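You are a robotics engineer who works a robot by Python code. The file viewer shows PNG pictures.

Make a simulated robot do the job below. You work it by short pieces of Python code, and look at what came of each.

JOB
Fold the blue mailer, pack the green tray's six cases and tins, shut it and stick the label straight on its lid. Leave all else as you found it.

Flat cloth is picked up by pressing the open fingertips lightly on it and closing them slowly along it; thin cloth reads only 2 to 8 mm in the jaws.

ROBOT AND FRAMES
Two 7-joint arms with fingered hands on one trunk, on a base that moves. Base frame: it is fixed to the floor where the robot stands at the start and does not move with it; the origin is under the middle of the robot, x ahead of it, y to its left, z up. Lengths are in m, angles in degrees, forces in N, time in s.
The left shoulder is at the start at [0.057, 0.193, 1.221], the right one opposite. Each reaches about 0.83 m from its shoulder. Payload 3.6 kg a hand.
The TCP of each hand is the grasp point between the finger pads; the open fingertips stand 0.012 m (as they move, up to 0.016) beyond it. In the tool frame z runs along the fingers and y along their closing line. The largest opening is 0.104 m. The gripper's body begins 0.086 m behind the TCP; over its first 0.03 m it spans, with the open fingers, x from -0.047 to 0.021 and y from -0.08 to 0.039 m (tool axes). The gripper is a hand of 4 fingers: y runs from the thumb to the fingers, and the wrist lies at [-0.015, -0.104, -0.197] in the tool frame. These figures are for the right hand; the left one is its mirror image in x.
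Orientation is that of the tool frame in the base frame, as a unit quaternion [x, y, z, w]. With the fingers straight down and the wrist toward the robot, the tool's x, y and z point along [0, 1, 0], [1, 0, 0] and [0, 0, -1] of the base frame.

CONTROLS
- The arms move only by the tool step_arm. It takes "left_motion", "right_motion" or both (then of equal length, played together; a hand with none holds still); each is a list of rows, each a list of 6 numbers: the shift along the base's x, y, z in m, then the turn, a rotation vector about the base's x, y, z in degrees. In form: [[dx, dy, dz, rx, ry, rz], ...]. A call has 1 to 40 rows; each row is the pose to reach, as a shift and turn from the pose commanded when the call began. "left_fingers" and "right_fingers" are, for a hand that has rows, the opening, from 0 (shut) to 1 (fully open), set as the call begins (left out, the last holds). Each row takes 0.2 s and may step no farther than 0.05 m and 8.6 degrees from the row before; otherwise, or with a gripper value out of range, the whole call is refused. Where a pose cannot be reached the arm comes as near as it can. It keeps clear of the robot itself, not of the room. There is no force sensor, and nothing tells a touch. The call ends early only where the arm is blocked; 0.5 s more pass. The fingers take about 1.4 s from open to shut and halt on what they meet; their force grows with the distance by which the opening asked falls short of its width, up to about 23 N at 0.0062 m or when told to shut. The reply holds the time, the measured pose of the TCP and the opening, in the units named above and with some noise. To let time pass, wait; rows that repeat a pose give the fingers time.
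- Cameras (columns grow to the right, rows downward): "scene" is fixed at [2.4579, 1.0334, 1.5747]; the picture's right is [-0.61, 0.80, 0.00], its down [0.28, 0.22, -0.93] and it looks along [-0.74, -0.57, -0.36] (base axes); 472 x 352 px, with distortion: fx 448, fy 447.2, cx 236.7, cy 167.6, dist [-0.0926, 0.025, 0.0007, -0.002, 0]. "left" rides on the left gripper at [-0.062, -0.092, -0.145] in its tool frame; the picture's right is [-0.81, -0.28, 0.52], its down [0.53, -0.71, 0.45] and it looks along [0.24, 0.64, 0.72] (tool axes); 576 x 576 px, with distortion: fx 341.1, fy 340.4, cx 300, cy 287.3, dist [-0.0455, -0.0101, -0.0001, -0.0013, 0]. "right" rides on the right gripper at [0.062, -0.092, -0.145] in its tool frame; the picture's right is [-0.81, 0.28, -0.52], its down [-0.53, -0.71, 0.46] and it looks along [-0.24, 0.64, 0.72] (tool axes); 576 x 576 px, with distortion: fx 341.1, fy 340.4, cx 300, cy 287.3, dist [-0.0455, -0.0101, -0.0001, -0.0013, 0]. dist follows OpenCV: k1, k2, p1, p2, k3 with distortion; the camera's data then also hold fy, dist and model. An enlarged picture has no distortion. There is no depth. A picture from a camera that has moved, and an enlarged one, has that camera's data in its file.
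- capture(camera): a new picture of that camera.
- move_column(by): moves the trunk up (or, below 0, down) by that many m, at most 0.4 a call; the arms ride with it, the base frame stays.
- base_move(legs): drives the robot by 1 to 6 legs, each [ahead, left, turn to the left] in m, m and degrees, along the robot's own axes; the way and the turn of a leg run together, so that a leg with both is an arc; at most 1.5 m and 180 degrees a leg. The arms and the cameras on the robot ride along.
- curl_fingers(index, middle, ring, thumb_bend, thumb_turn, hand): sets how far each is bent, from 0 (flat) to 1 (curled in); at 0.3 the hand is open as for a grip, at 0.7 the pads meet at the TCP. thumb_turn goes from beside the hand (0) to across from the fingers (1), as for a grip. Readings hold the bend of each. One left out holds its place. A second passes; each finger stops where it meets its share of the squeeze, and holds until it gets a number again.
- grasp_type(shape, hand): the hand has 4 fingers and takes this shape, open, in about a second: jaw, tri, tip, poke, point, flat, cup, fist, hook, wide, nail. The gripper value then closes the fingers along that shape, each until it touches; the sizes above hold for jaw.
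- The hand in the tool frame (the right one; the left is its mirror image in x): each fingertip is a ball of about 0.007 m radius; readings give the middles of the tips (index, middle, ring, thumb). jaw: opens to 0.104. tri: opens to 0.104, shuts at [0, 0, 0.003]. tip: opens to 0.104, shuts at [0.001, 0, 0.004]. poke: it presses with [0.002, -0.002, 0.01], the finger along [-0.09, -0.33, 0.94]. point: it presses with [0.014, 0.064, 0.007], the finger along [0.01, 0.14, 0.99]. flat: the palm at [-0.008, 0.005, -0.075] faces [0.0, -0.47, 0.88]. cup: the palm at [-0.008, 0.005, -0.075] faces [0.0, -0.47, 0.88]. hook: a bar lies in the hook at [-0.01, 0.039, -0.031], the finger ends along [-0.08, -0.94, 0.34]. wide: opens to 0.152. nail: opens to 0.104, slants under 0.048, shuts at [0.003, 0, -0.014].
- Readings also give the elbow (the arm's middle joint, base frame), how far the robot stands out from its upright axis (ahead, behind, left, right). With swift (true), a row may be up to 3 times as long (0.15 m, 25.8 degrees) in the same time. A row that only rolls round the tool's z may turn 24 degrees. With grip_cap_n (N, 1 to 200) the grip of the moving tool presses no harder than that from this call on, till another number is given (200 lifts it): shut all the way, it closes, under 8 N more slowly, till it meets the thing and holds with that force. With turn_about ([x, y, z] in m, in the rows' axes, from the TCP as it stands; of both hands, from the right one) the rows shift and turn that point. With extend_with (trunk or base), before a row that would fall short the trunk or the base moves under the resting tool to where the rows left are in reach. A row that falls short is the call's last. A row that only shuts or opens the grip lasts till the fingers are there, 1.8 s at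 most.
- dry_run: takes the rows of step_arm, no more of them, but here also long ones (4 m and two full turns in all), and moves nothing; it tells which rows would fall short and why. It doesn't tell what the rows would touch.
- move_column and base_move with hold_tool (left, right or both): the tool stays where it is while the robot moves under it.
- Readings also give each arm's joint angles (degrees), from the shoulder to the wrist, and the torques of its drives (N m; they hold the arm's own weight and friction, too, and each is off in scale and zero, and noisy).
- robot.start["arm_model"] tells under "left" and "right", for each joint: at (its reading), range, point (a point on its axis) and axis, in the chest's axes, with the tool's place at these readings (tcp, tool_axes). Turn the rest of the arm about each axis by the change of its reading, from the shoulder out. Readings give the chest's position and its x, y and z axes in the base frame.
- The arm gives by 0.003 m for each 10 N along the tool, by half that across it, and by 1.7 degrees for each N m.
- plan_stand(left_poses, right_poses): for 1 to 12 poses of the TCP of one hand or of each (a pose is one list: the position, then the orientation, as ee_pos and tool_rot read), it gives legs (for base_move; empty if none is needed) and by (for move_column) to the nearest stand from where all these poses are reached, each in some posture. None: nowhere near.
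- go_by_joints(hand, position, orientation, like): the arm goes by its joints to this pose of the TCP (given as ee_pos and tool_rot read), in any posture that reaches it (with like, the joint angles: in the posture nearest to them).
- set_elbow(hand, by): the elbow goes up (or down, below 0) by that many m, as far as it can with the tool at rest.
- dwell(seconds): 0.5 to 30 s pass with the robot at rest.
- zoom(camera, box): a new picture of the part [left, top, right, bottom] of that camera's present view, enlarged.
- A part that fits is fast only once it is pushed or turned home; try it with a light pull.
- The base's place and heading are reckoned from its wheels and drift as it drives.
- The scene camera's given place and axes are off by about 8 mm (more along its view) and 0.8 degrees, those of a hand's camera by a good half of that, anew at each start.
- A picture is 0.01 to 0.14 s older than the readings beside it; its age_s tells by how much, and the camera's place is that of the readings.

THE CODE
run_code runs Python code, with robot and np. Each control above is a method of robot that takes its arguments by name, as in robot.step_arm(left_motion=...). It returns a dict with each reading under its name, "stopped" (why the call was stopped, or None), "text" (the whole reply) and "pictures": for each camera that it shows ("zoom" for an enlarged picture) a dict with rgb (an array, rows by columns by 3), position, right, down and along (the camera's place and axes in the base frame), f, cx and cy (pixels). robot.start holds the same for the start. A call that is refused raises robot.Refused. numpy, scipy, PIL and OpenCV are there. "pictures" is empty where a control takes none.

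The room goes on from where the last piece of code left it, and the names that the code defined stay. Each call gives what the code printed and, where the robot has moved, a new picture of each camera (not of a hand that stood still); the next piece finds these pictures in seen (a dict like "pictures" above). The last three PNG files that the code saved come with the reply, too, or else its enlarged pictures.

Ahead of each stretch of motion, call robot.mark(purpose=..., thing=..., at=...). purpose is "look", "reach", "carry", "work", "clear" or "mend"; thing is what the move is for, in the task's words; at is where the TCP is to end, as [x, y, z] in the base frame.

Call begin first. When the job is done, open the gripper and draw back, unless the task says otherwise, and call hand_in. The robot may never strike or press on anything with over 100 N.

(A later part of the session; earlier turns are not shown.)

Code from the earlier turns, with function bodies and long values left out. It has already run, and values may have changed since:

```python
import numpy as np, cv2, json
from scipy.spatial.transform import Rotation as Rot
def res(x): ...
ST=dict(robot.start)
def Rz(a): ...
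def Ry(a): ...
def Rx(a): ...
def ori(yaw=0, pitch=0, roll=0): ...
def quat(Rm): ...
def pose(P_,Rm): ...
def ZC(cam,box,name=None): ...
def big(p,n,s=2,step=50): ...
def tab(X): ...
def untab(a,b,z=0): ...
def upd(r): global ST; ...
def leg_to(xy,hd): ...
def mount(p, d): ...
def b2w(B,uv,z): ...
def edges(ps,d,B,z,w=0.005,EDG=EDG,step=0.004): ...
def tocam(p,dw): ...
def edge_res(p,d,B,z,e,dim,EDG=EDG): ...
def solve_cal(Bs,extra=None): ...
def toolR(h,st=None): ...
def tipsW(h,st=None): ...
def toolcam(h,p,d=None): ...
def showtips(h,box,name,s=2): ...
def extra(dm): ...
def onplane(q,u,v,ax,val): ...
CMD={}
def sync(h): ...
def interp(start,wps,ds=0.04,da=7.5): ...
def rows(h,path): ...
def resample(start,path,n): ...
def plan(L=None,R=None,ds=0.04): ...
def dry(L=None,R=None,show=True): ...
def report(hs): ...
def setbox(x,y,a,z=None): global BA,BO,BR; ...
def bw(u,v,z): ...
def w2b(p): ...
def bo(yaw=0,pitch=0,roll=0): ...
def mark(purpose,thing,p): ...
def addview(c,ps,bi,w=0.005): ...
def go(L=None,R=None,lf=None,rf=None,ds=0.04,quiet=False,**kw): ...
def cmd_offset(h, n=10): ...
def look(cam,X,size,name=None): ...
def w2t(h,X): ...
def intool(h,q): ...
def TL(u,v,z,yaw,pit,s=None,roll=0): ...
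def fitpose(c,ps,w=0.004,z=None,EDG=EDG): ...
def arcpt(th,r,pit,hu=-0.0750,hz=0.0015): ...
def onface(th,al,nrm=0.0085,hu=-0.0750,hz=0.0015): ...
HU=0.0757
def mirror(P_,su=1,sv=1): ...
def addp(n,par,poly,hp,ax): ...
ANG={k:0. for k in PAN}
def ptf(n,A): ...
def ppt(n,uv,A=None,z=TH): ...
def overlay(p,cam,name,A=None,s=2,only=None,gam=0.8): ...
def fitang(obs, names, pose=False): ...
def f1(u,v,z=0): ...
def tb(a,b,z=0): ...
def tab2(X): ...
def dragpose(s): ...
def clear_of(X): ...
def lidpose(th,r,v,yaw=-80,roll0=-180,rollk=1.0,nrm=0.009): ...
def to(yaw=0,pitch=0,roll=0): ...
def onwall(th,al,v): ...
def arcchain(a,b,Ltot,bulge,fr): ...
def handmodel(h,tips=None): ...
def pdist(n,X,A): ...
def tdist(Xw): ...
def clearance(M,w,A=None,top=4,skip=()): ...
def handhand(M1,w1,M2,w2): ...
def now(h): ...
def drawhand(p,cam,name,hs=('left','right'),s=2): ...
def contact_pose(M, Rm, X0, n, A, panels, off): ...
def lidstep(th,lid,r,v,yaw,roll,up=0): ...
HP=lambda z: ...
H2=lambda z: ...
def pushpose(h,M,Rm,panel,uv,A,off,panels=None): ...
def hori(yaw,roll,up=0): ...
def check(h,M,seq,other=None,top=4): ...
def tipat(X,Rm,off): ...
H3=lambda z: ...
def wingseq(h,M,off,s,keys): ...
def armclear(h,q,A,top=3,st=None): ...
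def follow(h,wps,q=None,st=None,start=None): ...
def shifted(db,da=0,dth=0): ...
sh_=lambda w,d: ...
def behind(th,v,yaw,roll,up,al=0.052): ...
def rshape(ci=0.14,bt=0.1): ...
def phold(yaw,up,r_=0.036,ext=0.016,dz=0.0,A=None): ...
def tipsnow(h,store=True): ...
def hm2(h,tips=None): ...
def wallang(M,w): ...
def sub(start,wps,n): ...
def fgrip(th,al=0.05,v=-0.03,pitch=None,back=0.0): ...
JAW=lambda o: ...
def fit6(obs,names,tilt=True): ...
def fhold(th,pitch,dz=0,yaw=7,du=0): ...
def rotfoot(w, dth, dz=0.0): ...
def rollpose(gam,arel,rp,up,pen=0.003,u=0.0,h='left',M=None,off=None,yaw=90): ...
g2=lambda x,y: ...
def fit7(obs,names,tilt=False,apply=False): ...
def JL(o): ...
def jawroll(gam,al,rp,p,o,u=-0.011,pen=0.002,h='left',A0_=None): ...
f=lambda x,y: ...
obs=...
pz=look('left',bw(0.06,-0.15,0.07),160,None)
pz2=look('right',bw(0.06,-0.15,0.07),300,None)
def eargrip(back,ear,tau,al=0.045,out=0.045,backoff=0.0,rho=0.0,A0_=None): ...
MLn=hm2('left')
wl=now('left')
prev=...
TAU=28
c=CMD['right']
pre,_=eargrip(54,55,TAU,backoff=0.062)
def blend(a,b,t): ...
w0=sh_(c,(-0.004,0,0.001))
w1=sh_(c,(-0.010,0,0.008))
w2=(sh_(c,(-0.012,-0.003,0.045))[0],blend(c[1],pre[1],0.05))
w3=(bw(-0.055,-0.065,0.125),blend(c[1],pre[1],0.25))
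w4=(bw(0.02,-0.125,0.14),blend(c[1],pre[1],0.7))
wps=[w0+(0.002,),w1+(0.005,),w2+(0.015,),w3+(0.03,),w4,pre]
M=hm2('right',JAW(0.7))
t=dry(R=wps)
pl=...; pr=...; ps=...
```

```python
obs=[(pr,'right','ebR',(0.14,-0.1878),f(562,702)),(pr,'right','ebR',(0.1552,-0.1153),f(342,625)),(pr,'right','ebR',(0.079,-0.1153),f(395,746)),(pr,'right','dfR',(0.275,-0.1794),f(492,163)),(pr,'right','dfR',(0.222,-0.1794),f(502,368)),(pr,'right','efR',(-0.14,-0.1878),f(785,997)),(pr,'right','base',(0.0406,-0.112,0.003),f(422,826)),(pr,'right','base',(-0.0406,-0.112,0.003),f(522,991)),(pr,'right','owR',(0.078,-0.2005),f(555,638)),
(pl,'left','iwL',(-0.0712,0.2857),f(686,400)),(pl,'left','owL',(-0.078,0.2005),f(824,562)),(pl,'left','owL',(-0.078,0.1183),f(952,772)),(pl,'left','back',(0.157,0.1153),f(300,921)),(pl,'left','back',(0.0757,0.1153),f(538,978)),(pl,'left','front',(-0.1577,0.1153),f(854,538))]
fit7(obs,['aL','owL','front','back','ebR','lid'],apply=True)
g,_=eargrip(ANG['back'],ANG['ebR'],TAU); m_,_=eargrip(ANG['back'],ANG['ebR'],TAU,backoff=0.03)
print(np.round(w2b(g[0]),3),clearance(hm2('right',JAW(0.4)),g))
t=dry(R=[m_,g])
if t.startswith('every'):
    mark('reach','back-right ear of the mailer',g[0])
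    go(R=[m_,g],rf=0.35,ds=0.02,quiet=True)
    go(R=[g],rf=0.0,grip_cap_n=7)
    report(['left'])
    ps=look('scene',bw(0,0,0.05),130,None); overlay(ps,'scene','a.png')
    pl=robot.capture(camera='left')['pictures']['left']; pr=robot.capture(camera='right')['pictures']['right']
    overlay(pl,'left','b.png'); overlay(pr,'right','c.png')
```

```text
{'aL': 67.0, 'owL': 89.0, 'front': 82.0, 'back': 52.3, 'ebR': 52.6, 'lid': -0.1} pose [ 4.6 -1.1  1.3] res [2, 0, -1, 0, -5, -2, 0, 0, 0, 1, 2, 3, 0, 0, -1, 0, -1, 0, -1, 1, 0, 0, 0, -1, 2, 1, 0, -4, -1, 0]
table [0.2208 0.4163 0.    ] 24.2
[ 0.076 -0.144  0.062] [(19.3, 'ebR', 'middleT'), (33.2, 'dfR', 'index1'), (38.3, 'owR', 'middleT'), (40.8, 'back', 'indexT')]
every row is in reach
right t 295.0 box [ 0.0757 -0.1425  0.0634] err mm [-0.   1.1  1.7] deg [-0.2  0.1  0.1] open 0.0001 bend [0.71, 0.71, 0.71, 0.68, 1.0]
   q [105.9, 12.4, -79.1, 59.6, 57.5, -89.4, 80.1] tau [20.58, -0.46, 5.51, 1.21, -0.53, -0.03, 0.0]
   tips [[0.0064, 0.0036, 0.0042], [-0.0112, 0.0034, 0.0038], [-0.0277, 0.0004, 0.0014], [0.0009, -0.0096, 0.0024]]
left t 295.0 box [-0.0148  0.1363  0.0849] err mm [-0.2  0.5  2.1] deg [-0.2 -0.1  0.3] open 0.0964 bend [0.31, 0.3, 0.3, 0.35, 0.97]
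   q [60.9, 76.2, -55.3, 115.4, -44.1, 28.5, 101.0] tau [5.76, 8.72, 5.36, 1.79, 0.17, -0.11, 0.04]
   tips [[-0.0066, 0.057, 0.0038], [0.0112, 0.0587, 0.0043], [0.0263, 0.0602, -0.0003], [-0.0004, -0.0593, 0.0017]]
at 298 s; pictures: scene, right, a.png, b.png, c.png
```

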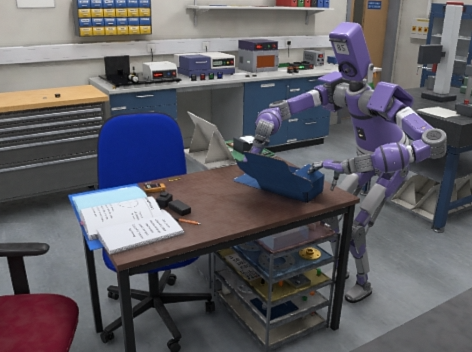

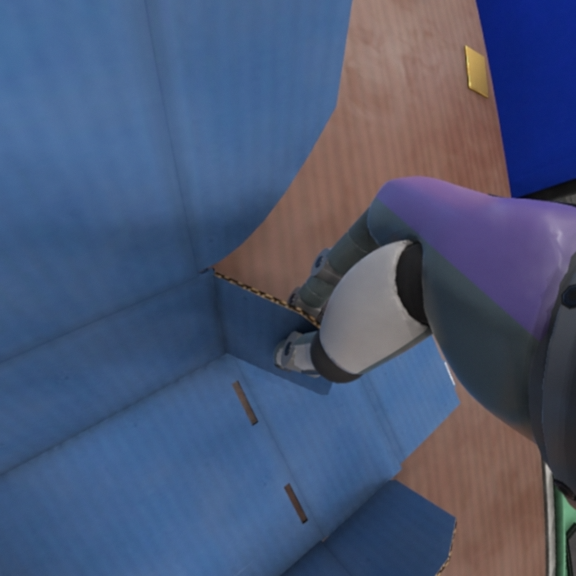

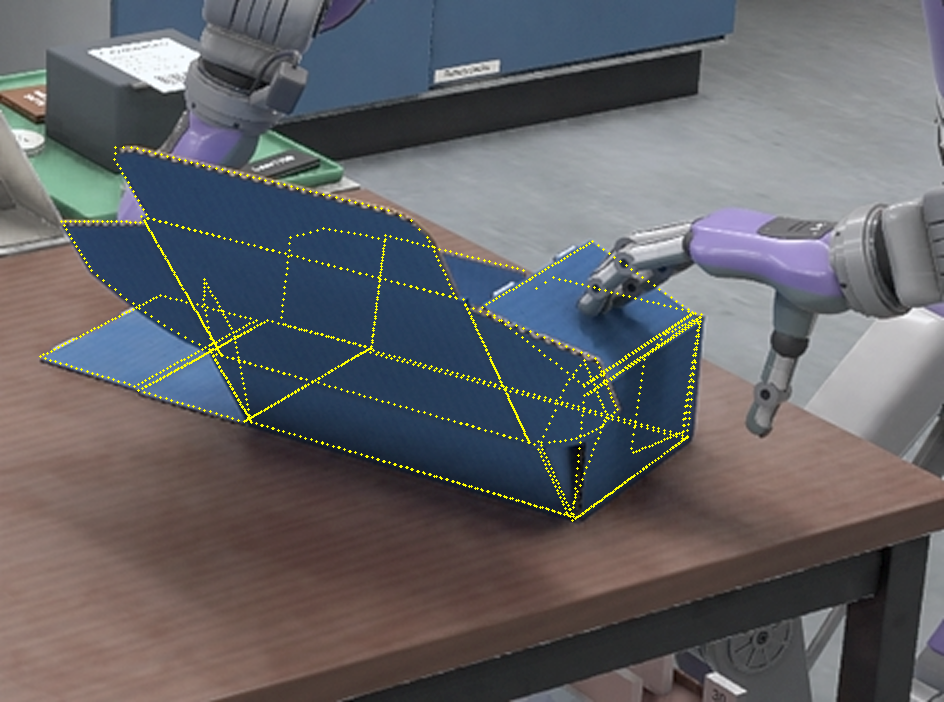

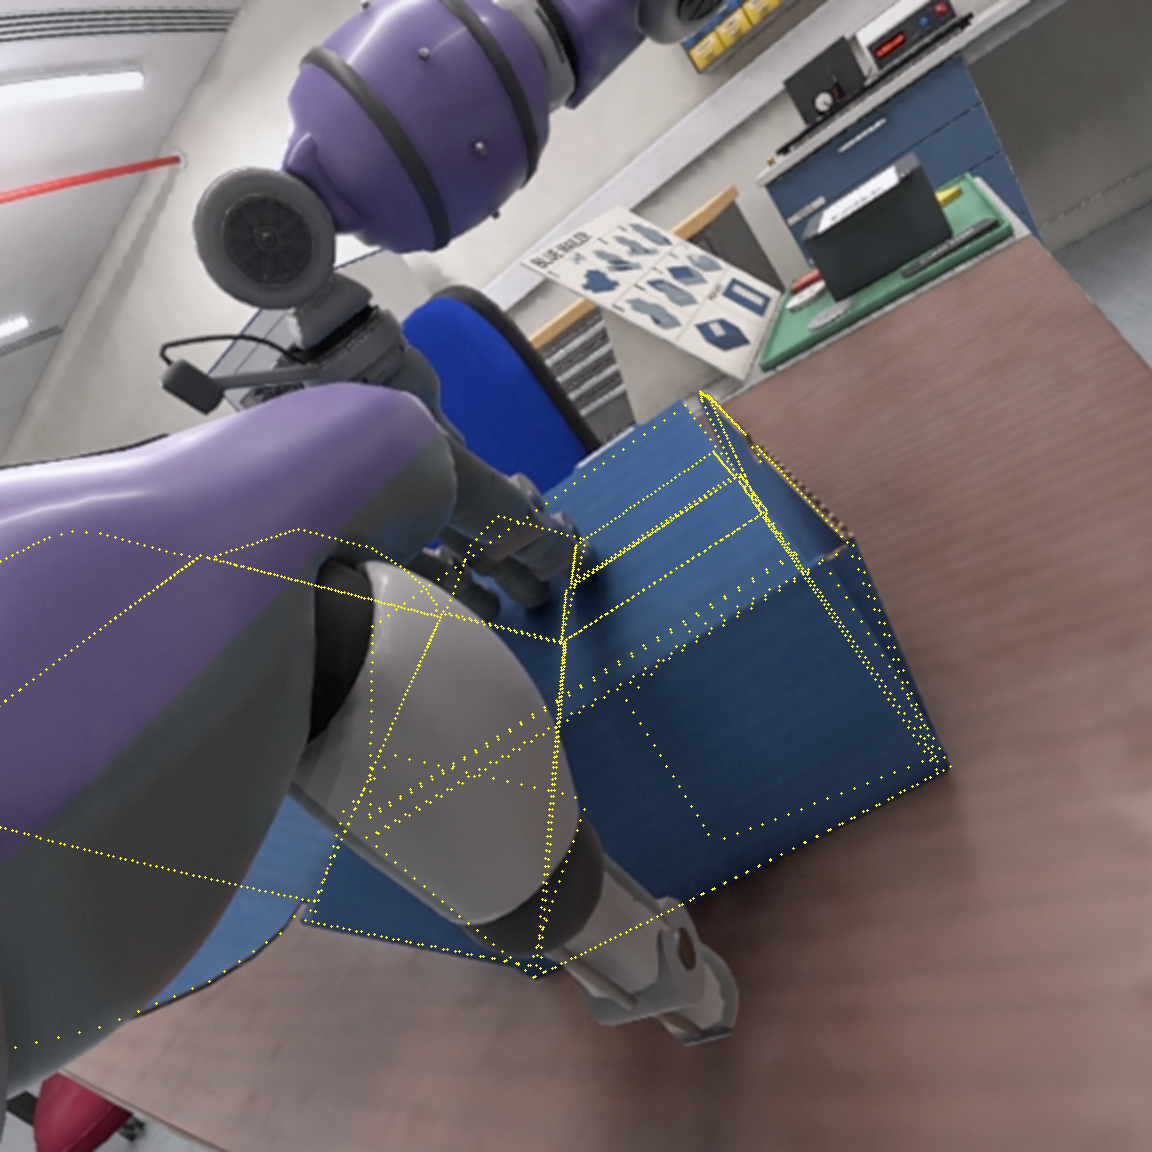

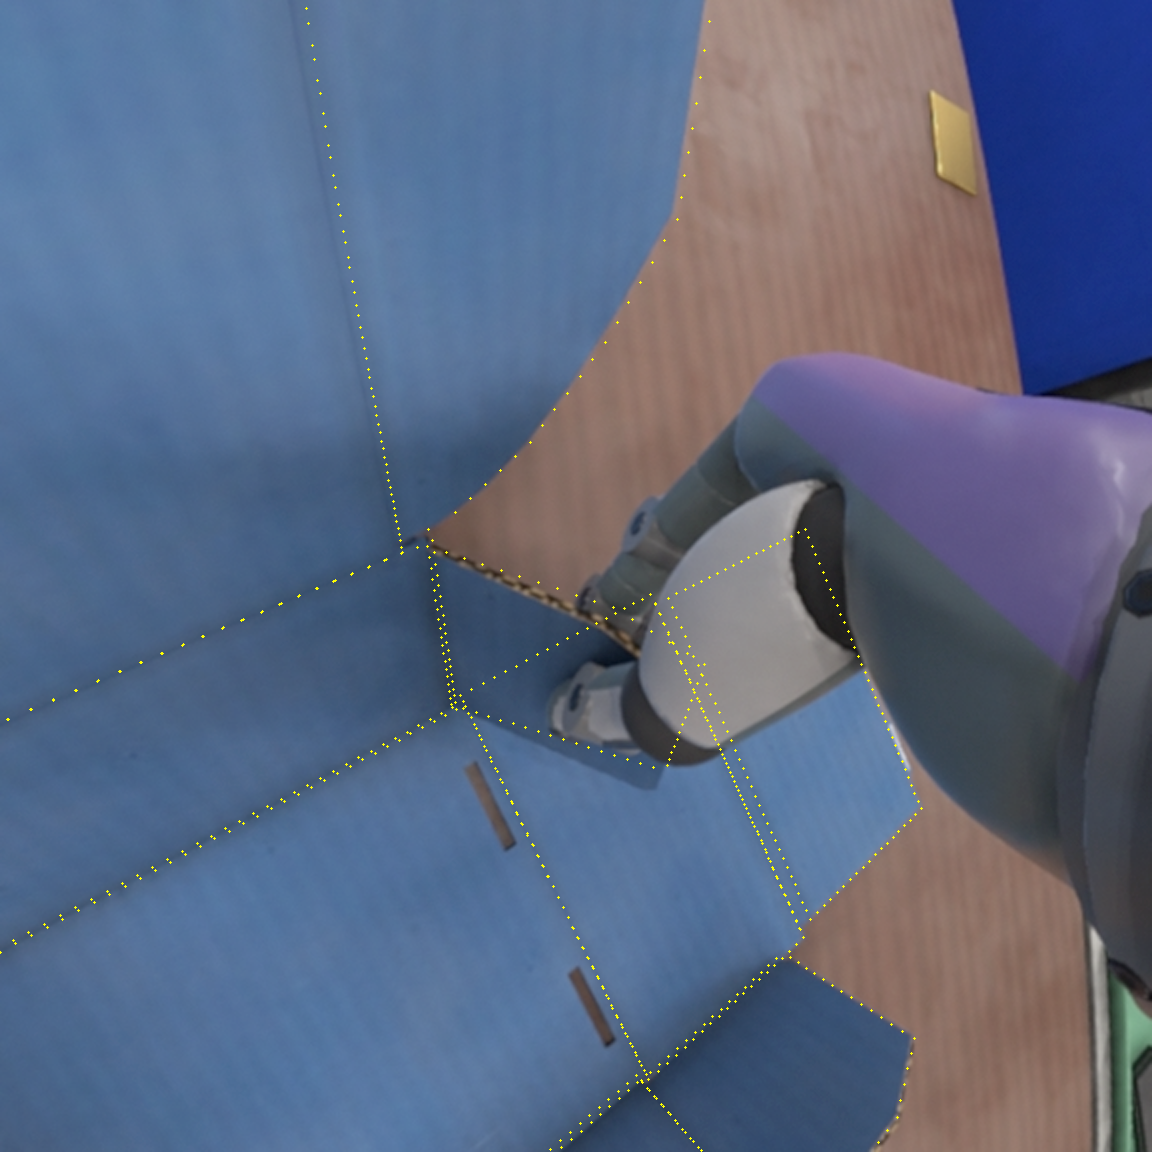

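```python
wps=[eargrip(b,e,TAU)[0] for b,e in [(56,54),(61,55),(66,56),(72,57)]]
t=dry(R=wps)
if t.startswith('every'):
    mark('work','back wall of the mailer',eargrip(89,60,TAU)[0][0])
    go(R=wps,rf=0.0,grip_cap_n=200,ds=0.006)
    report(['left'])
    A=dict(ANG,back=72,ebR=57)
    ps=look('scene',bw(0,0,0.08),130,None); overlay(ps,'scene','a.png',A)
    pl=robot.capture(camera='left')['pictures']['left']; pr=robot.capture(camera='right')['pictures']['right']
    overlay(pl,'left','b.png',A); overlay(pr,'right','c.png',A)
```

```text
every row is in reach
right t 301.5 box [ 0.0523 -0.1402  0.0597] err mm [-1.1  0.4  0.9] deg [-0.4  0.1  0.2] open 0.0001 bend [0.71, 0.71, 0.72, 0.68, 1.0]
   q [101.0, 27.6, -81.9, 91.7, 42.4, -83.0, 105.3] tau [14.83, 0.89, 5.47, 1.24, -0.4, -0.01, 0.08]
   tips [[0.0064, 0.0036, 0.0042], [-0.0123, 0.0017, 0.0035], [-0.0267, 0.0, 0.0002], [0.0009, -0.0085, 0.0017]]
left t 301.5 box [-0.0151  0.1363  0.0851] err mm [-0.5  0.5  2.3] deg [-0.2 -0.1  0.3] open 0.0967 bend [0.31, 0.3, 0.3, 0.35, 0.97]
   q [61.2, 76.4, -55.2, 115.7, -44.1, 28.4, 101.3] tau [5.28, 8.89, 5.52, 1.87, 0.17, -0.07, 0.08]
   tips [[-0.0066, 0.057, 0.0038], [0.0112, 0.0587, 0.0043], [0.0263, 0.0602, -0.0003], [-0.0004, -0.0593, 0.0017]]
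at 304 s; pictures: scene, right, a.png, b.png, c.png
```

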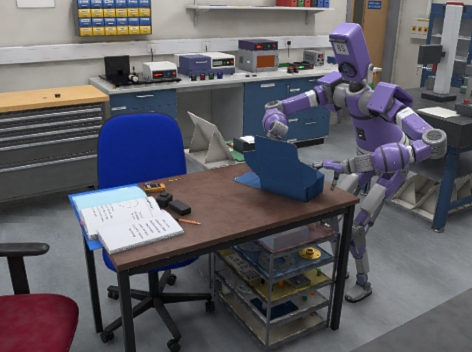

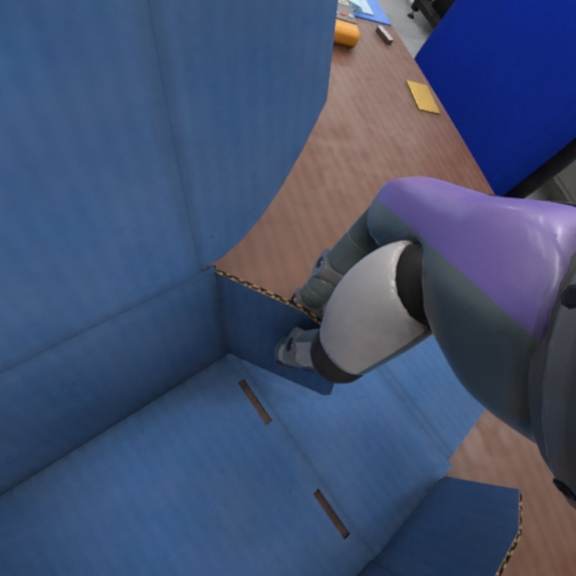

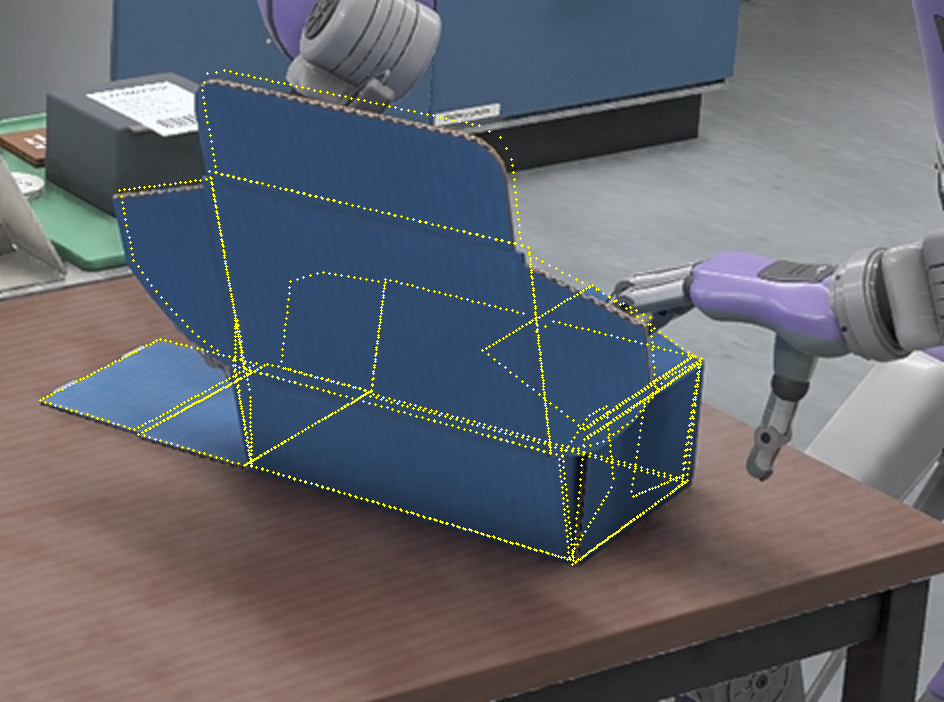

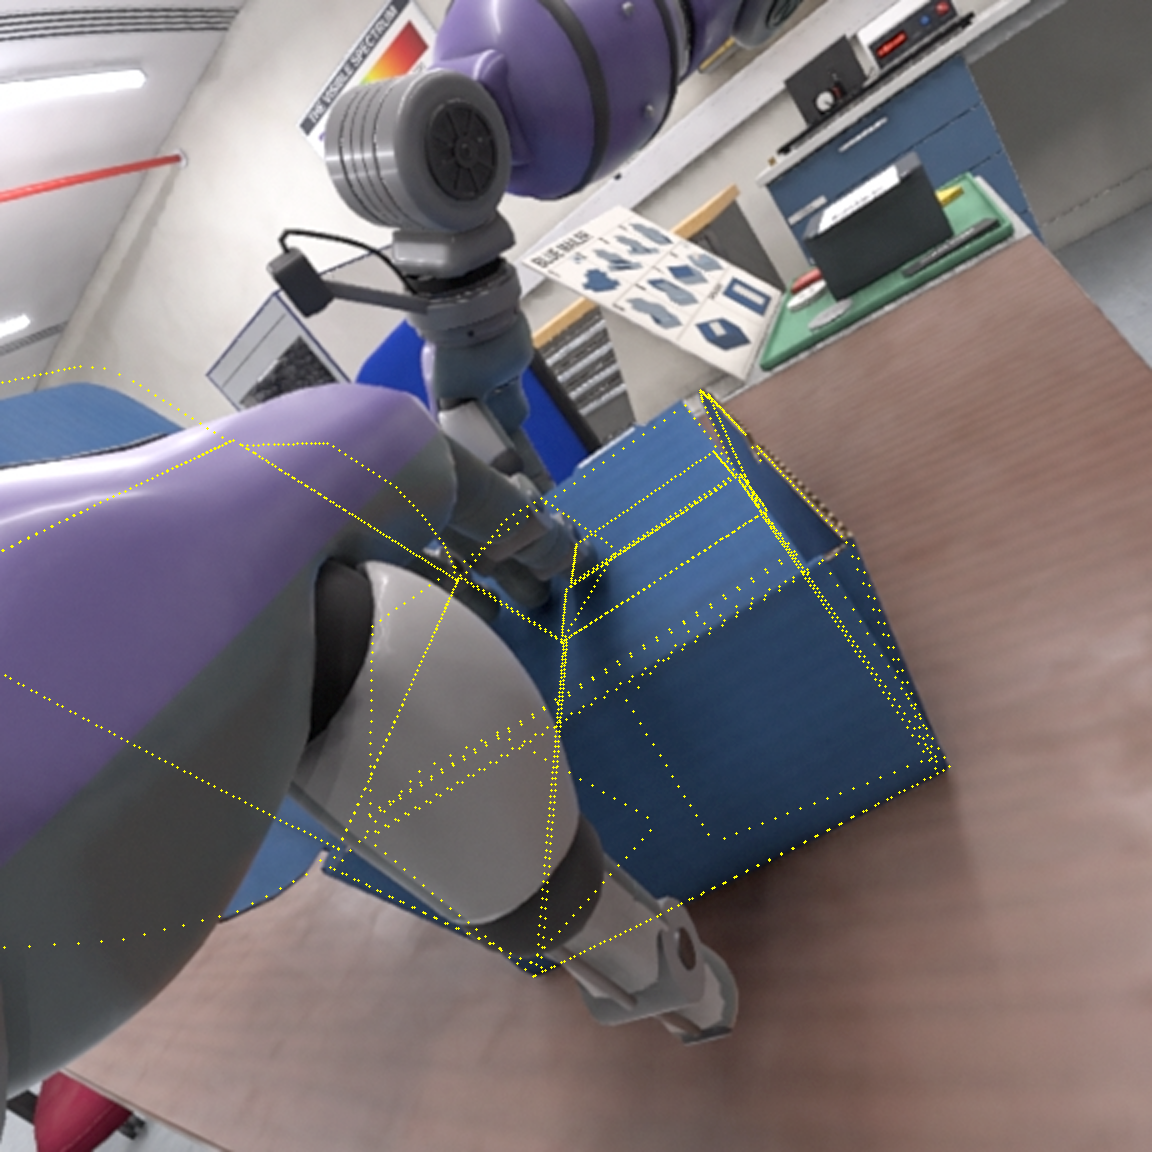

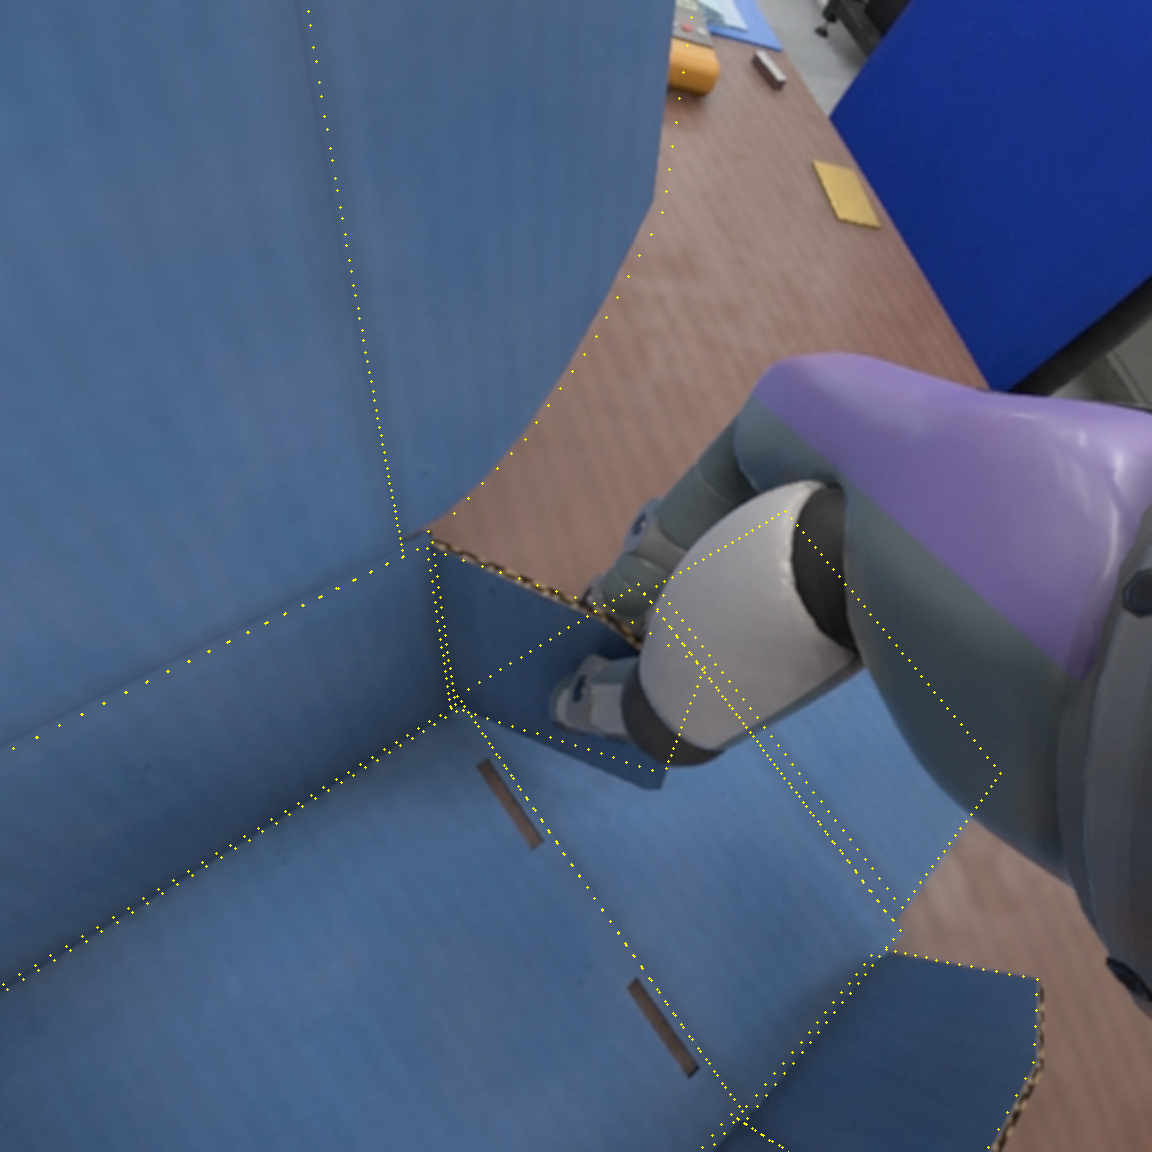

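```python
wps=[eargrip(b,e,TAU)[0] for b,e in [(78,58),(84,59),(90.5,60)]]
t=dry(R=wps)
if t.startswith('every'):
    go(R=wps,ds=0.007)
    ANG.update(back=89,ebR=63,ebL=90)
    pl=robot.capture(camera='left')['pictures']['left']; pr=robot.capture(camera='right')['pictures']['right']
    ps=look('scene',bw(0,0,0.1),140,None); overlay(ps,'scene','a.png')
    overlay(pl,'left','b.png'); overlay(pr,'right','c.png')
    print(np.round(w2b(tipsW('left')),4))
```

```text
every row is in reach
right t 307.7 box [ 0.0349 -0.1381  0.0489] err mm [-0.2  0.4  0.1] deg [-0.3 -0.5  0.1] open 0.0001 bend [0.71, 0.71, 0.72, 0.68, 1.0]
   q [92.6, 36.1, -84.8, 107.5, 18.3, -77.0, 125.2] tau [13.8, 1.37, 6.11, 1.21, -0.72, -0.11, 0.09]
   tips [[0.0064, 0.0036, 0.0042], [-0.0123, 0.0017, 0.0035], [-0.0267, 0.0, 0.0002], [0.0002, -0.0095, 0.0024]]
[[-0.0221  0.0844  0.1084]
 [-0.004   0.0817  0.1094]
 [ 0.0108  0.0832  0.1136]
 [-0.0148  0.1878  0.0552]]
at 310 s; pictures: scene, right, a.png, b.png, c.png
```

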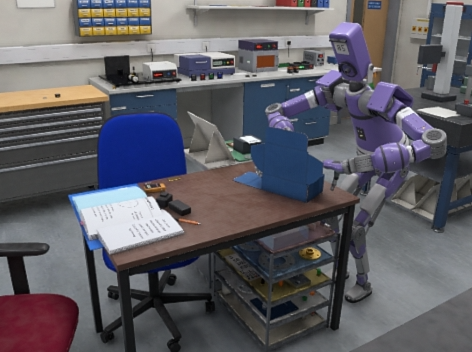

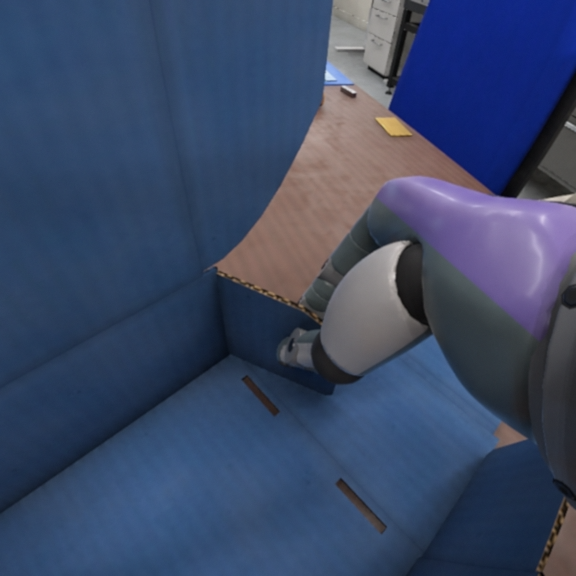

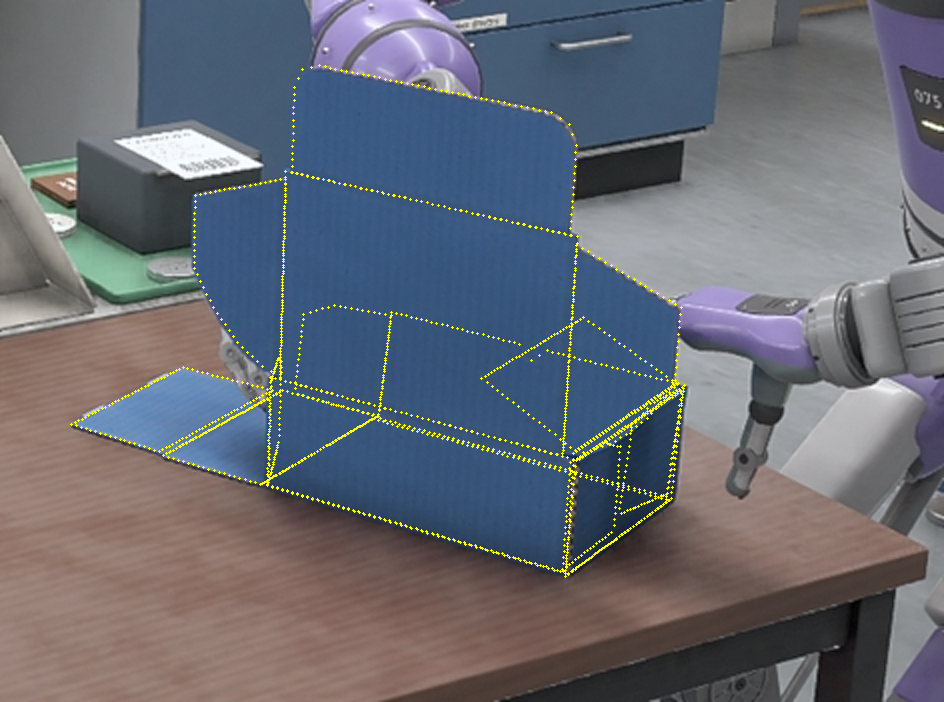

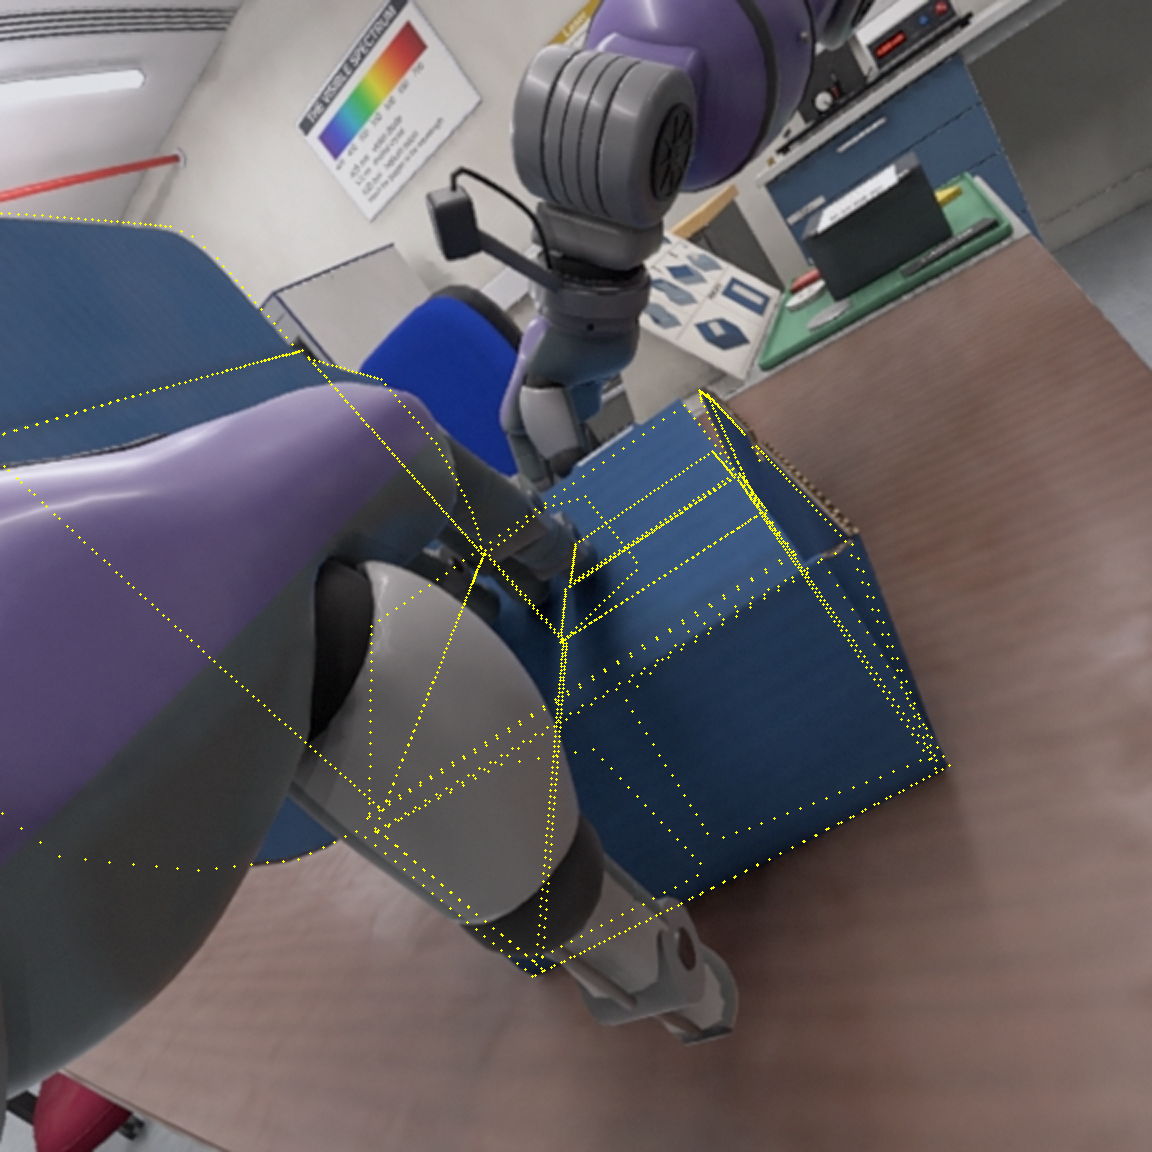

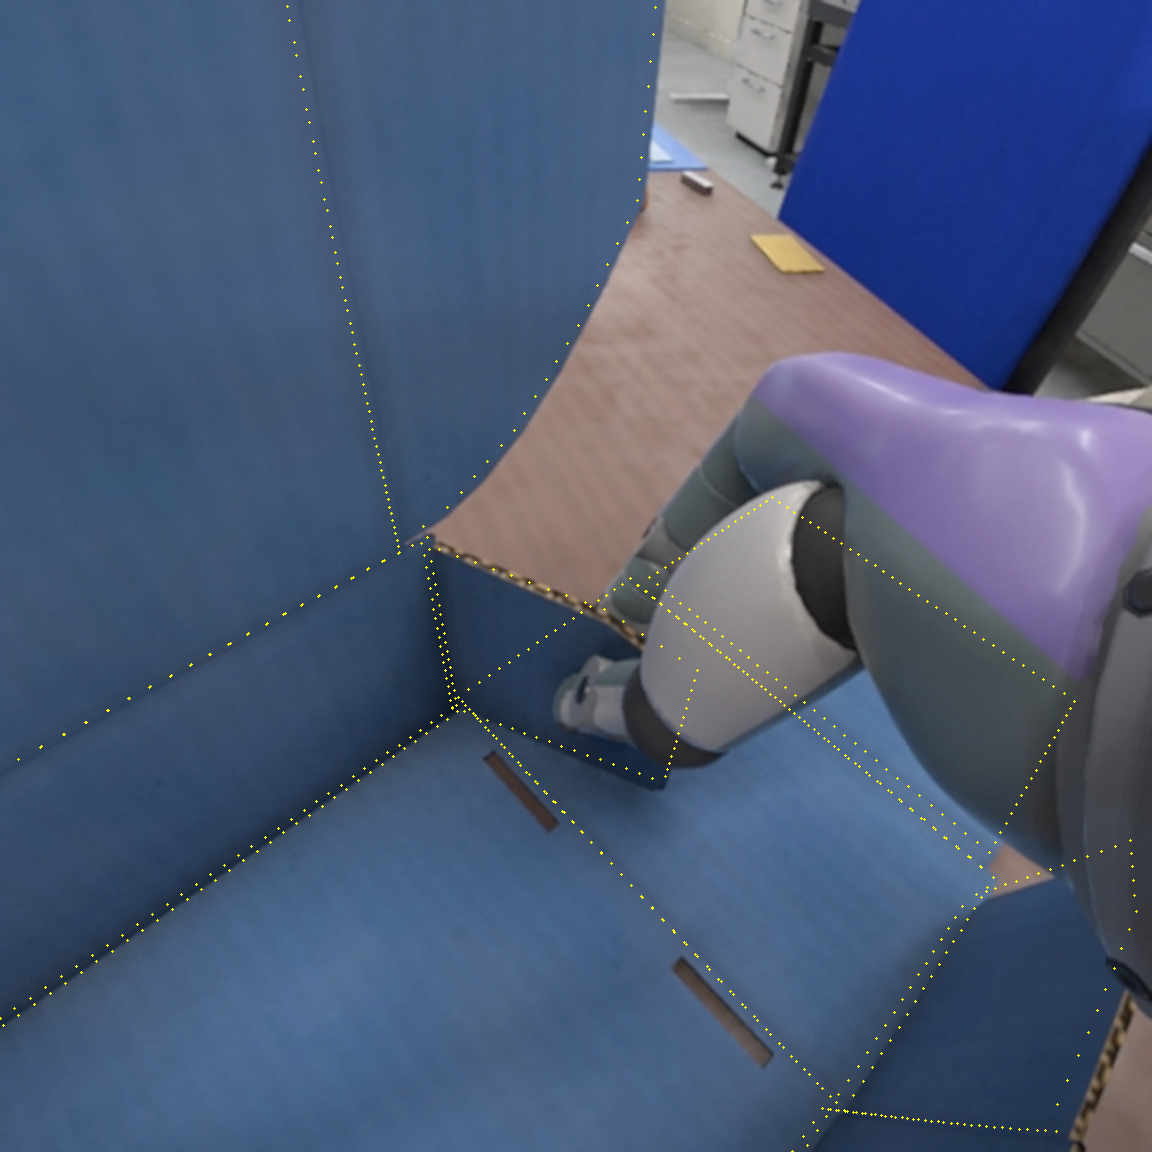

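```python
mark('work','left inner wall of the mailer',jawroll(90,180,0.046,0,0.08)[0][0])
for k in [(90,84,0.046,28,0.8),(90,100,0.047,25,0.6),(90,114,0.047,21,0.44)]:
    w,A,M=jawroll(*k,u=-0.014); 
    r=go(L=[w],lf=k[4],ds=0.009,quiet=True)
    print(k,np.round(w2b(tipsW('left'))[[1,3]],4).tolist(),ST['left_bend'],np.round(BR.T@(np.array(ST['left_ee_pos'])-CMD['left'][0])*1000,1))
    if r.get('stopped'): break
A=dict(ANG,stL=55,iwL=55)
pl=robot.capture(camera='left')['pictures']['left']; pr=robot.capture(camera='right')['pictures']['right']
ps=look('scene',bw(0,0.1,0.05),80,None); overlay(ps,'scene','a.png',A)
overlay(pl,'left','b.png',A); overlay(pr,'right','c.png',A)
```

```text
(90, 84, 0.046, 28, 0.8) [[-0.0028, 0.0769, 0.1028], [-0.0134, 0.162, 0.0578]] [0.35, 0.38, 0.38, 0.38, 0.98] [0.8 1.6 3.6]
(90, 100, 0.047, 25, 0.6) [[-0.0016, 0.073, 0.0913], [-0.012, 0.1375, 0.0617]] [0.48, 0.46, 0.46, 0.5, 1.0] [1.7 1.1 3.5]
(90, 114, 0.047, 21, 0.44) [[-0.0024, 0.0674, 0.0829], [-0.0143, 0.13, 0.0596]] [0.5, 0.47, 0.52, 0.52, 1.0] [0.1 0.9 3.4]
at 313 s; pictures: scene, left, a.png, b.png, c.png
```

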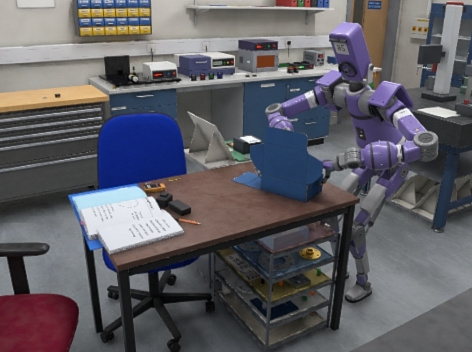

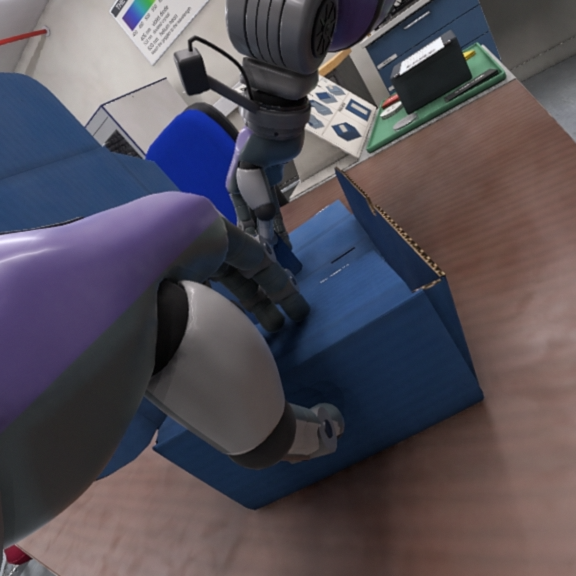

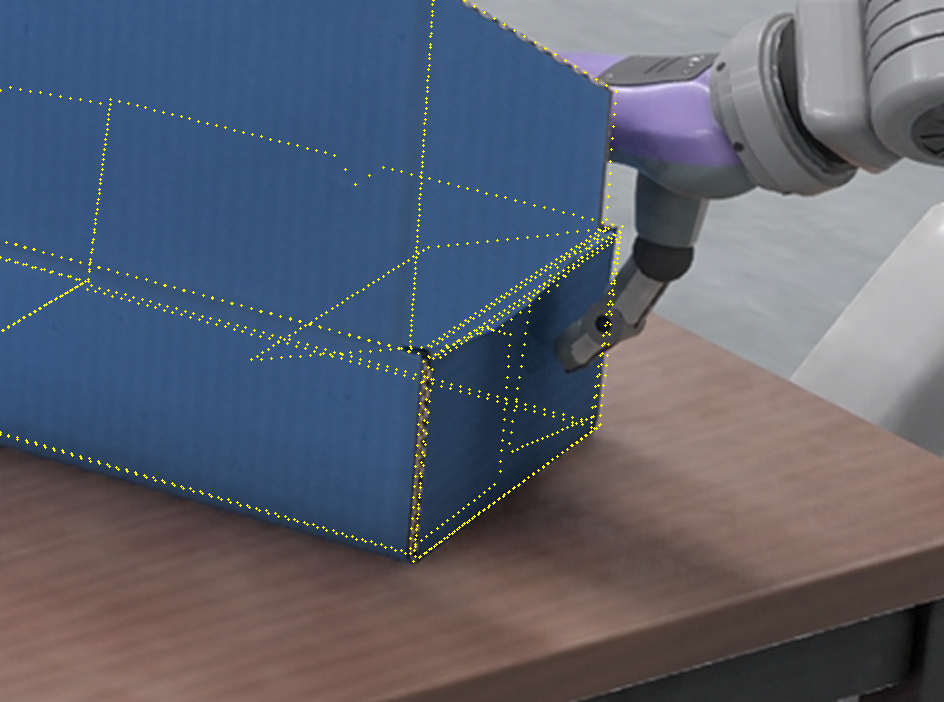

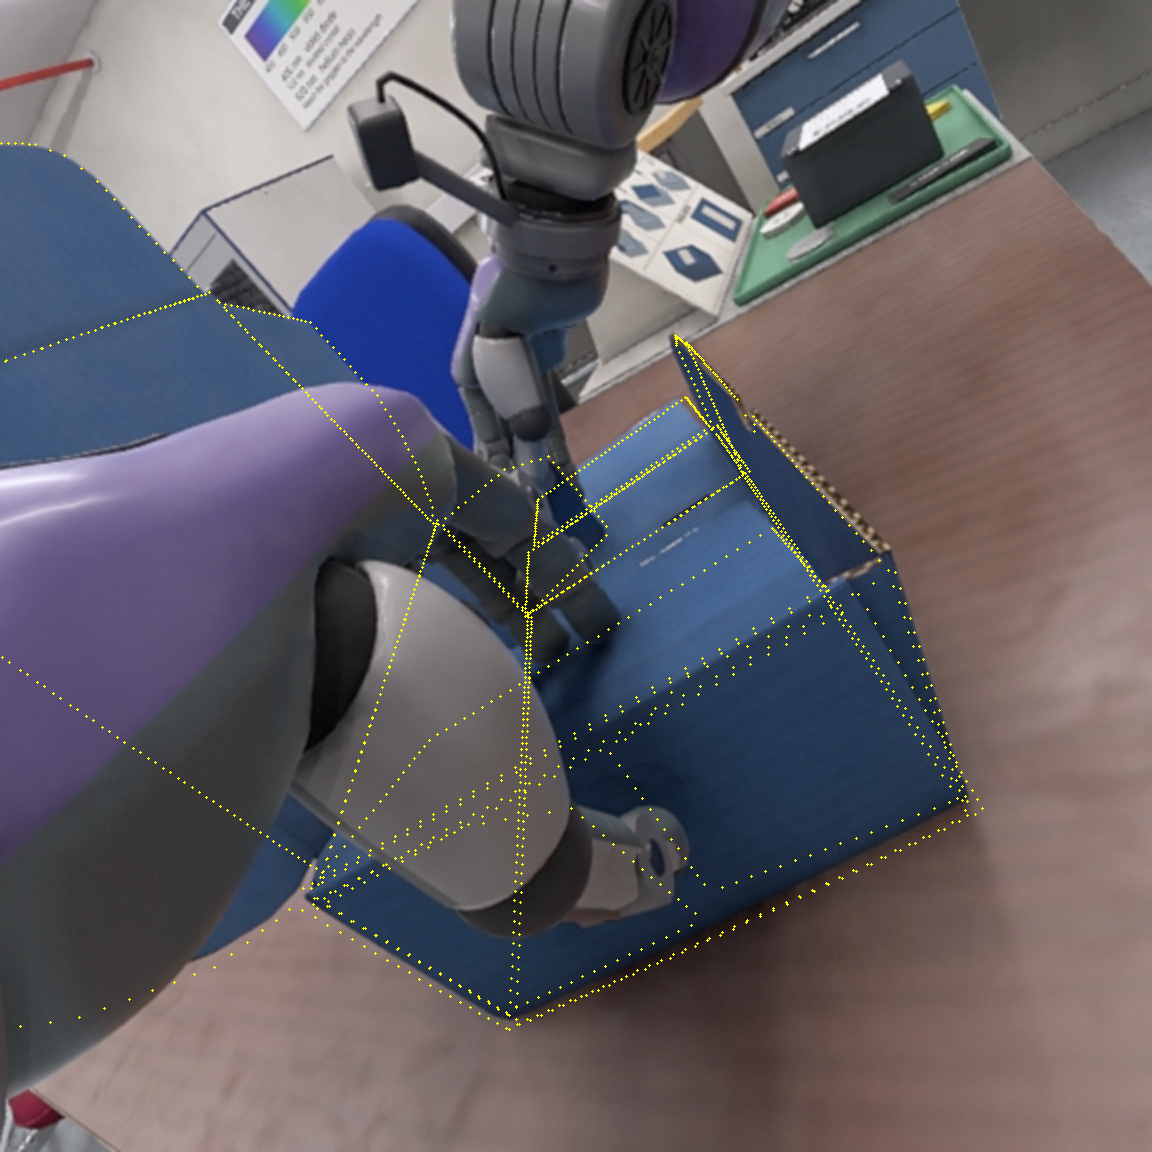

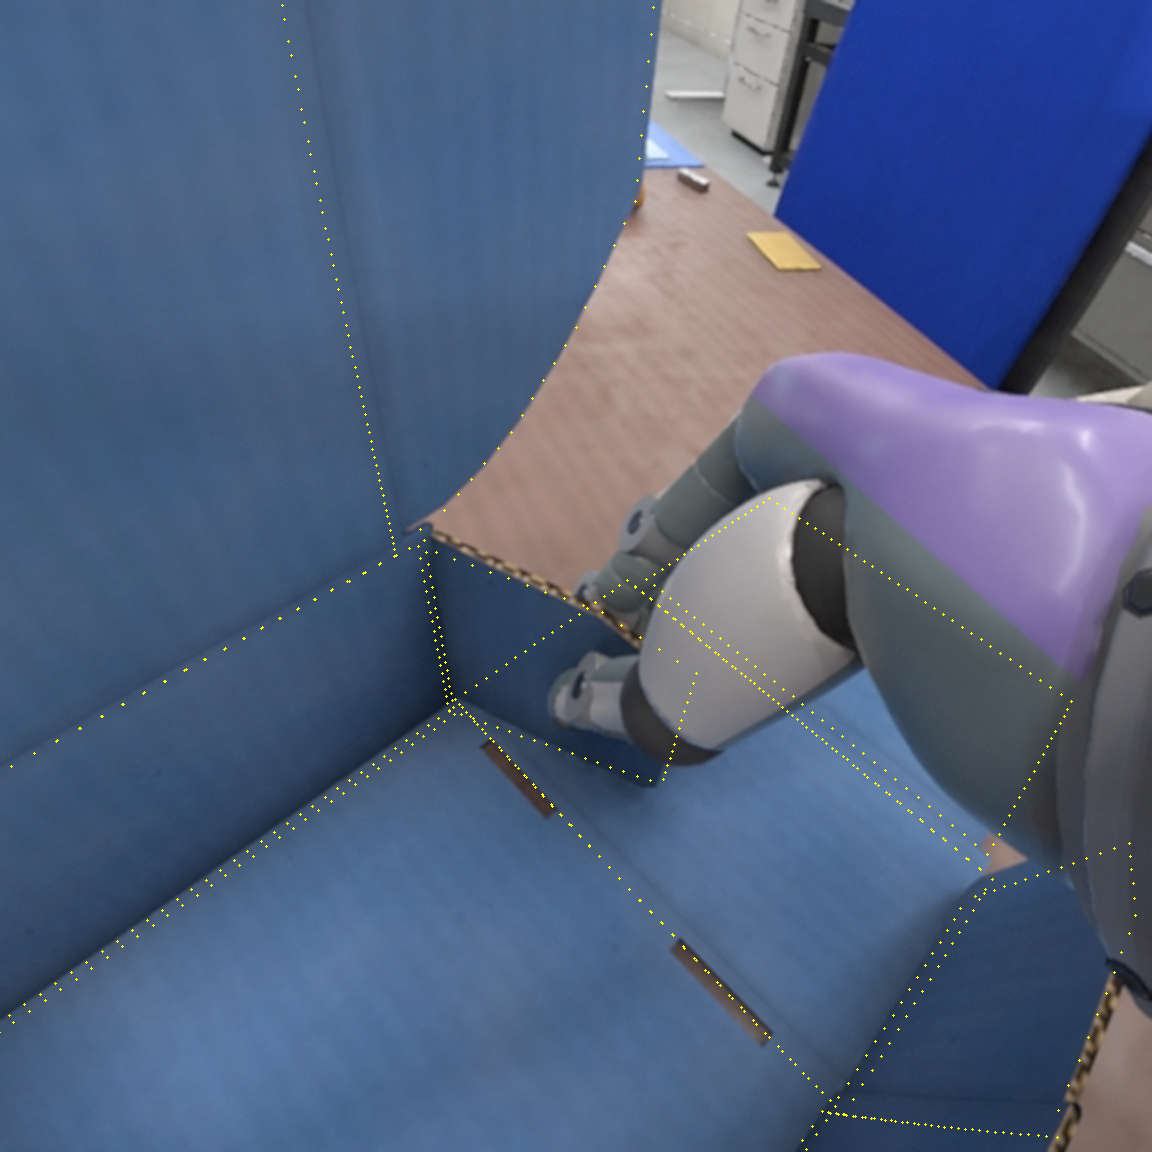

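```python
obs=[(pr,'right','ebR',(0.1552,-0.1153),f(432,531)),(pr,'right','ebR',(0.079,-0.1153),f(452,700)),(pr,'right','base',(0.0406,-0.112,0.003),f(517,778)),(pr,'right','base',(-0.0406,-0.112,0.003),f(721,991)),
(pl,'left','iwL',(-0.0712,0.2857),f(762,507)),(pl,'left','owL',(-0.078,0.2005),f(828,583)),(pl,'left','owL',(-0.078,0.1183),f(965,797)),(pl,'left','owL',(0.078,0.1183),f(508,1018)),(pl,'left','owL',(0.078,0.2005),f(307,897)),(pl,'left','front',(-0.1577,0.1153),f(890,549)),(pl,'left','efR',(-0.14,-0.1878),f(673,336))]
fit7(obs,['aL','owL','front','back'],apply=True)
for k in [(90,130,0.048,14,0.36),(90,146,0.048,8,0.27),(90,162,0.048,3,0.17)]:
    w,A,M=jawroll(*k,u=-0.012); print(np.round(w2b(w[0]),4),np.round(w2b(w[0]+w[1]@JL(k[4])[3]),4),clearance(M,w,A,4))
    r=go(L=[w],lf=k[4],ds=0.008,quiet=True)
    print(k,np.round(w2b(tipsW('left'))[[1,3]],4).tolist(),ST['left_bend'],np.round(BR.T@(np.array(ST['left_ee_pos'])-CMD['left'][0])*1000,1))
    if r.get('stopped'): break
A=dict(ANG,stL=78,iwL=78)
pl=robot.capture(camera='left')['pictures']['left']; pr=robot.capture(camera='right')['pictures']['right']
ps=look('scene',bw(0,0.1,0.05),80,None); overlay(ps,'scene','a.png',A)
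overlay(pl,'left','b.png',A); overlay(pr,'right','c.png',A)
```

```text
{'aL': 106.8, 'owL': 90.3, 'front': 80.5, 'back': 89.4} pose [ 1.5 -5.   0.4] res [0, 0, 3, -3, 1, -1, -1, -1, -3, 1, 8, -1, 3, 0, -1, 1, -1, -1, 0, 1, 2, 4]
table [0.2241 0.4124 0.    ] 24.6
[-0.012   0.1024  0.0622] [-0.012   0.1276  0.0528] [(-2.0, 'iwL', 'middleT'), (0.8, 'owL', 'thumbT'), (4.6, 'efL', 'thumbT'), (12.1, 'ebL', 'thumbT')]
(90, 130, 0.048, 14, 0.36) [[-0.0003, 0.0705, 0.0681], [-0.0113, 0.1263, 0.0555]] [0.53, 0.51, 0.54, 0.56, 1.0] [ 0.8 -0.   2.4]
[-0.012   0.105   0.0556] [-0.012   0.1264  0.0496] [(-2.0, 'iwL', 'middleT'), (-0.4, 'owL', 'thumbT'), (3.4, 'efL', 'thumbT'), (11.4, 'ebL', 'thumbT')]
(90, 146, 0.048, 8, 0.27) [[-0.0007, 0.0776, 0.06], [-0.0116, 0.1252, 0.0545]] [0.57, 0.56, 0.58, 0.58, 1.0] [ 0.9 -1.2  4.5]
[-0.012   0.109   0.0502] [-0.012   0.1257  0.0463] [(-2.0, 'iwL', 'middleT'), (-1.1, 'owL', 'thumbT'), (2.7, 'efL', 'thumbT'), (11.0, 'ebL', 'thumbT')]
(90, 162, 0.048, 3, 0.17) [[-0.0001, 0.0811, 0.0529], [-0.0107, 0.1266, 0.0526]] [0.58, 0.56, 0.58, 0.59, 1.0] [ 1.4 -1.8  4.9]
at 316 s; pictures: scene, left, a.png, b.png, c.png
```

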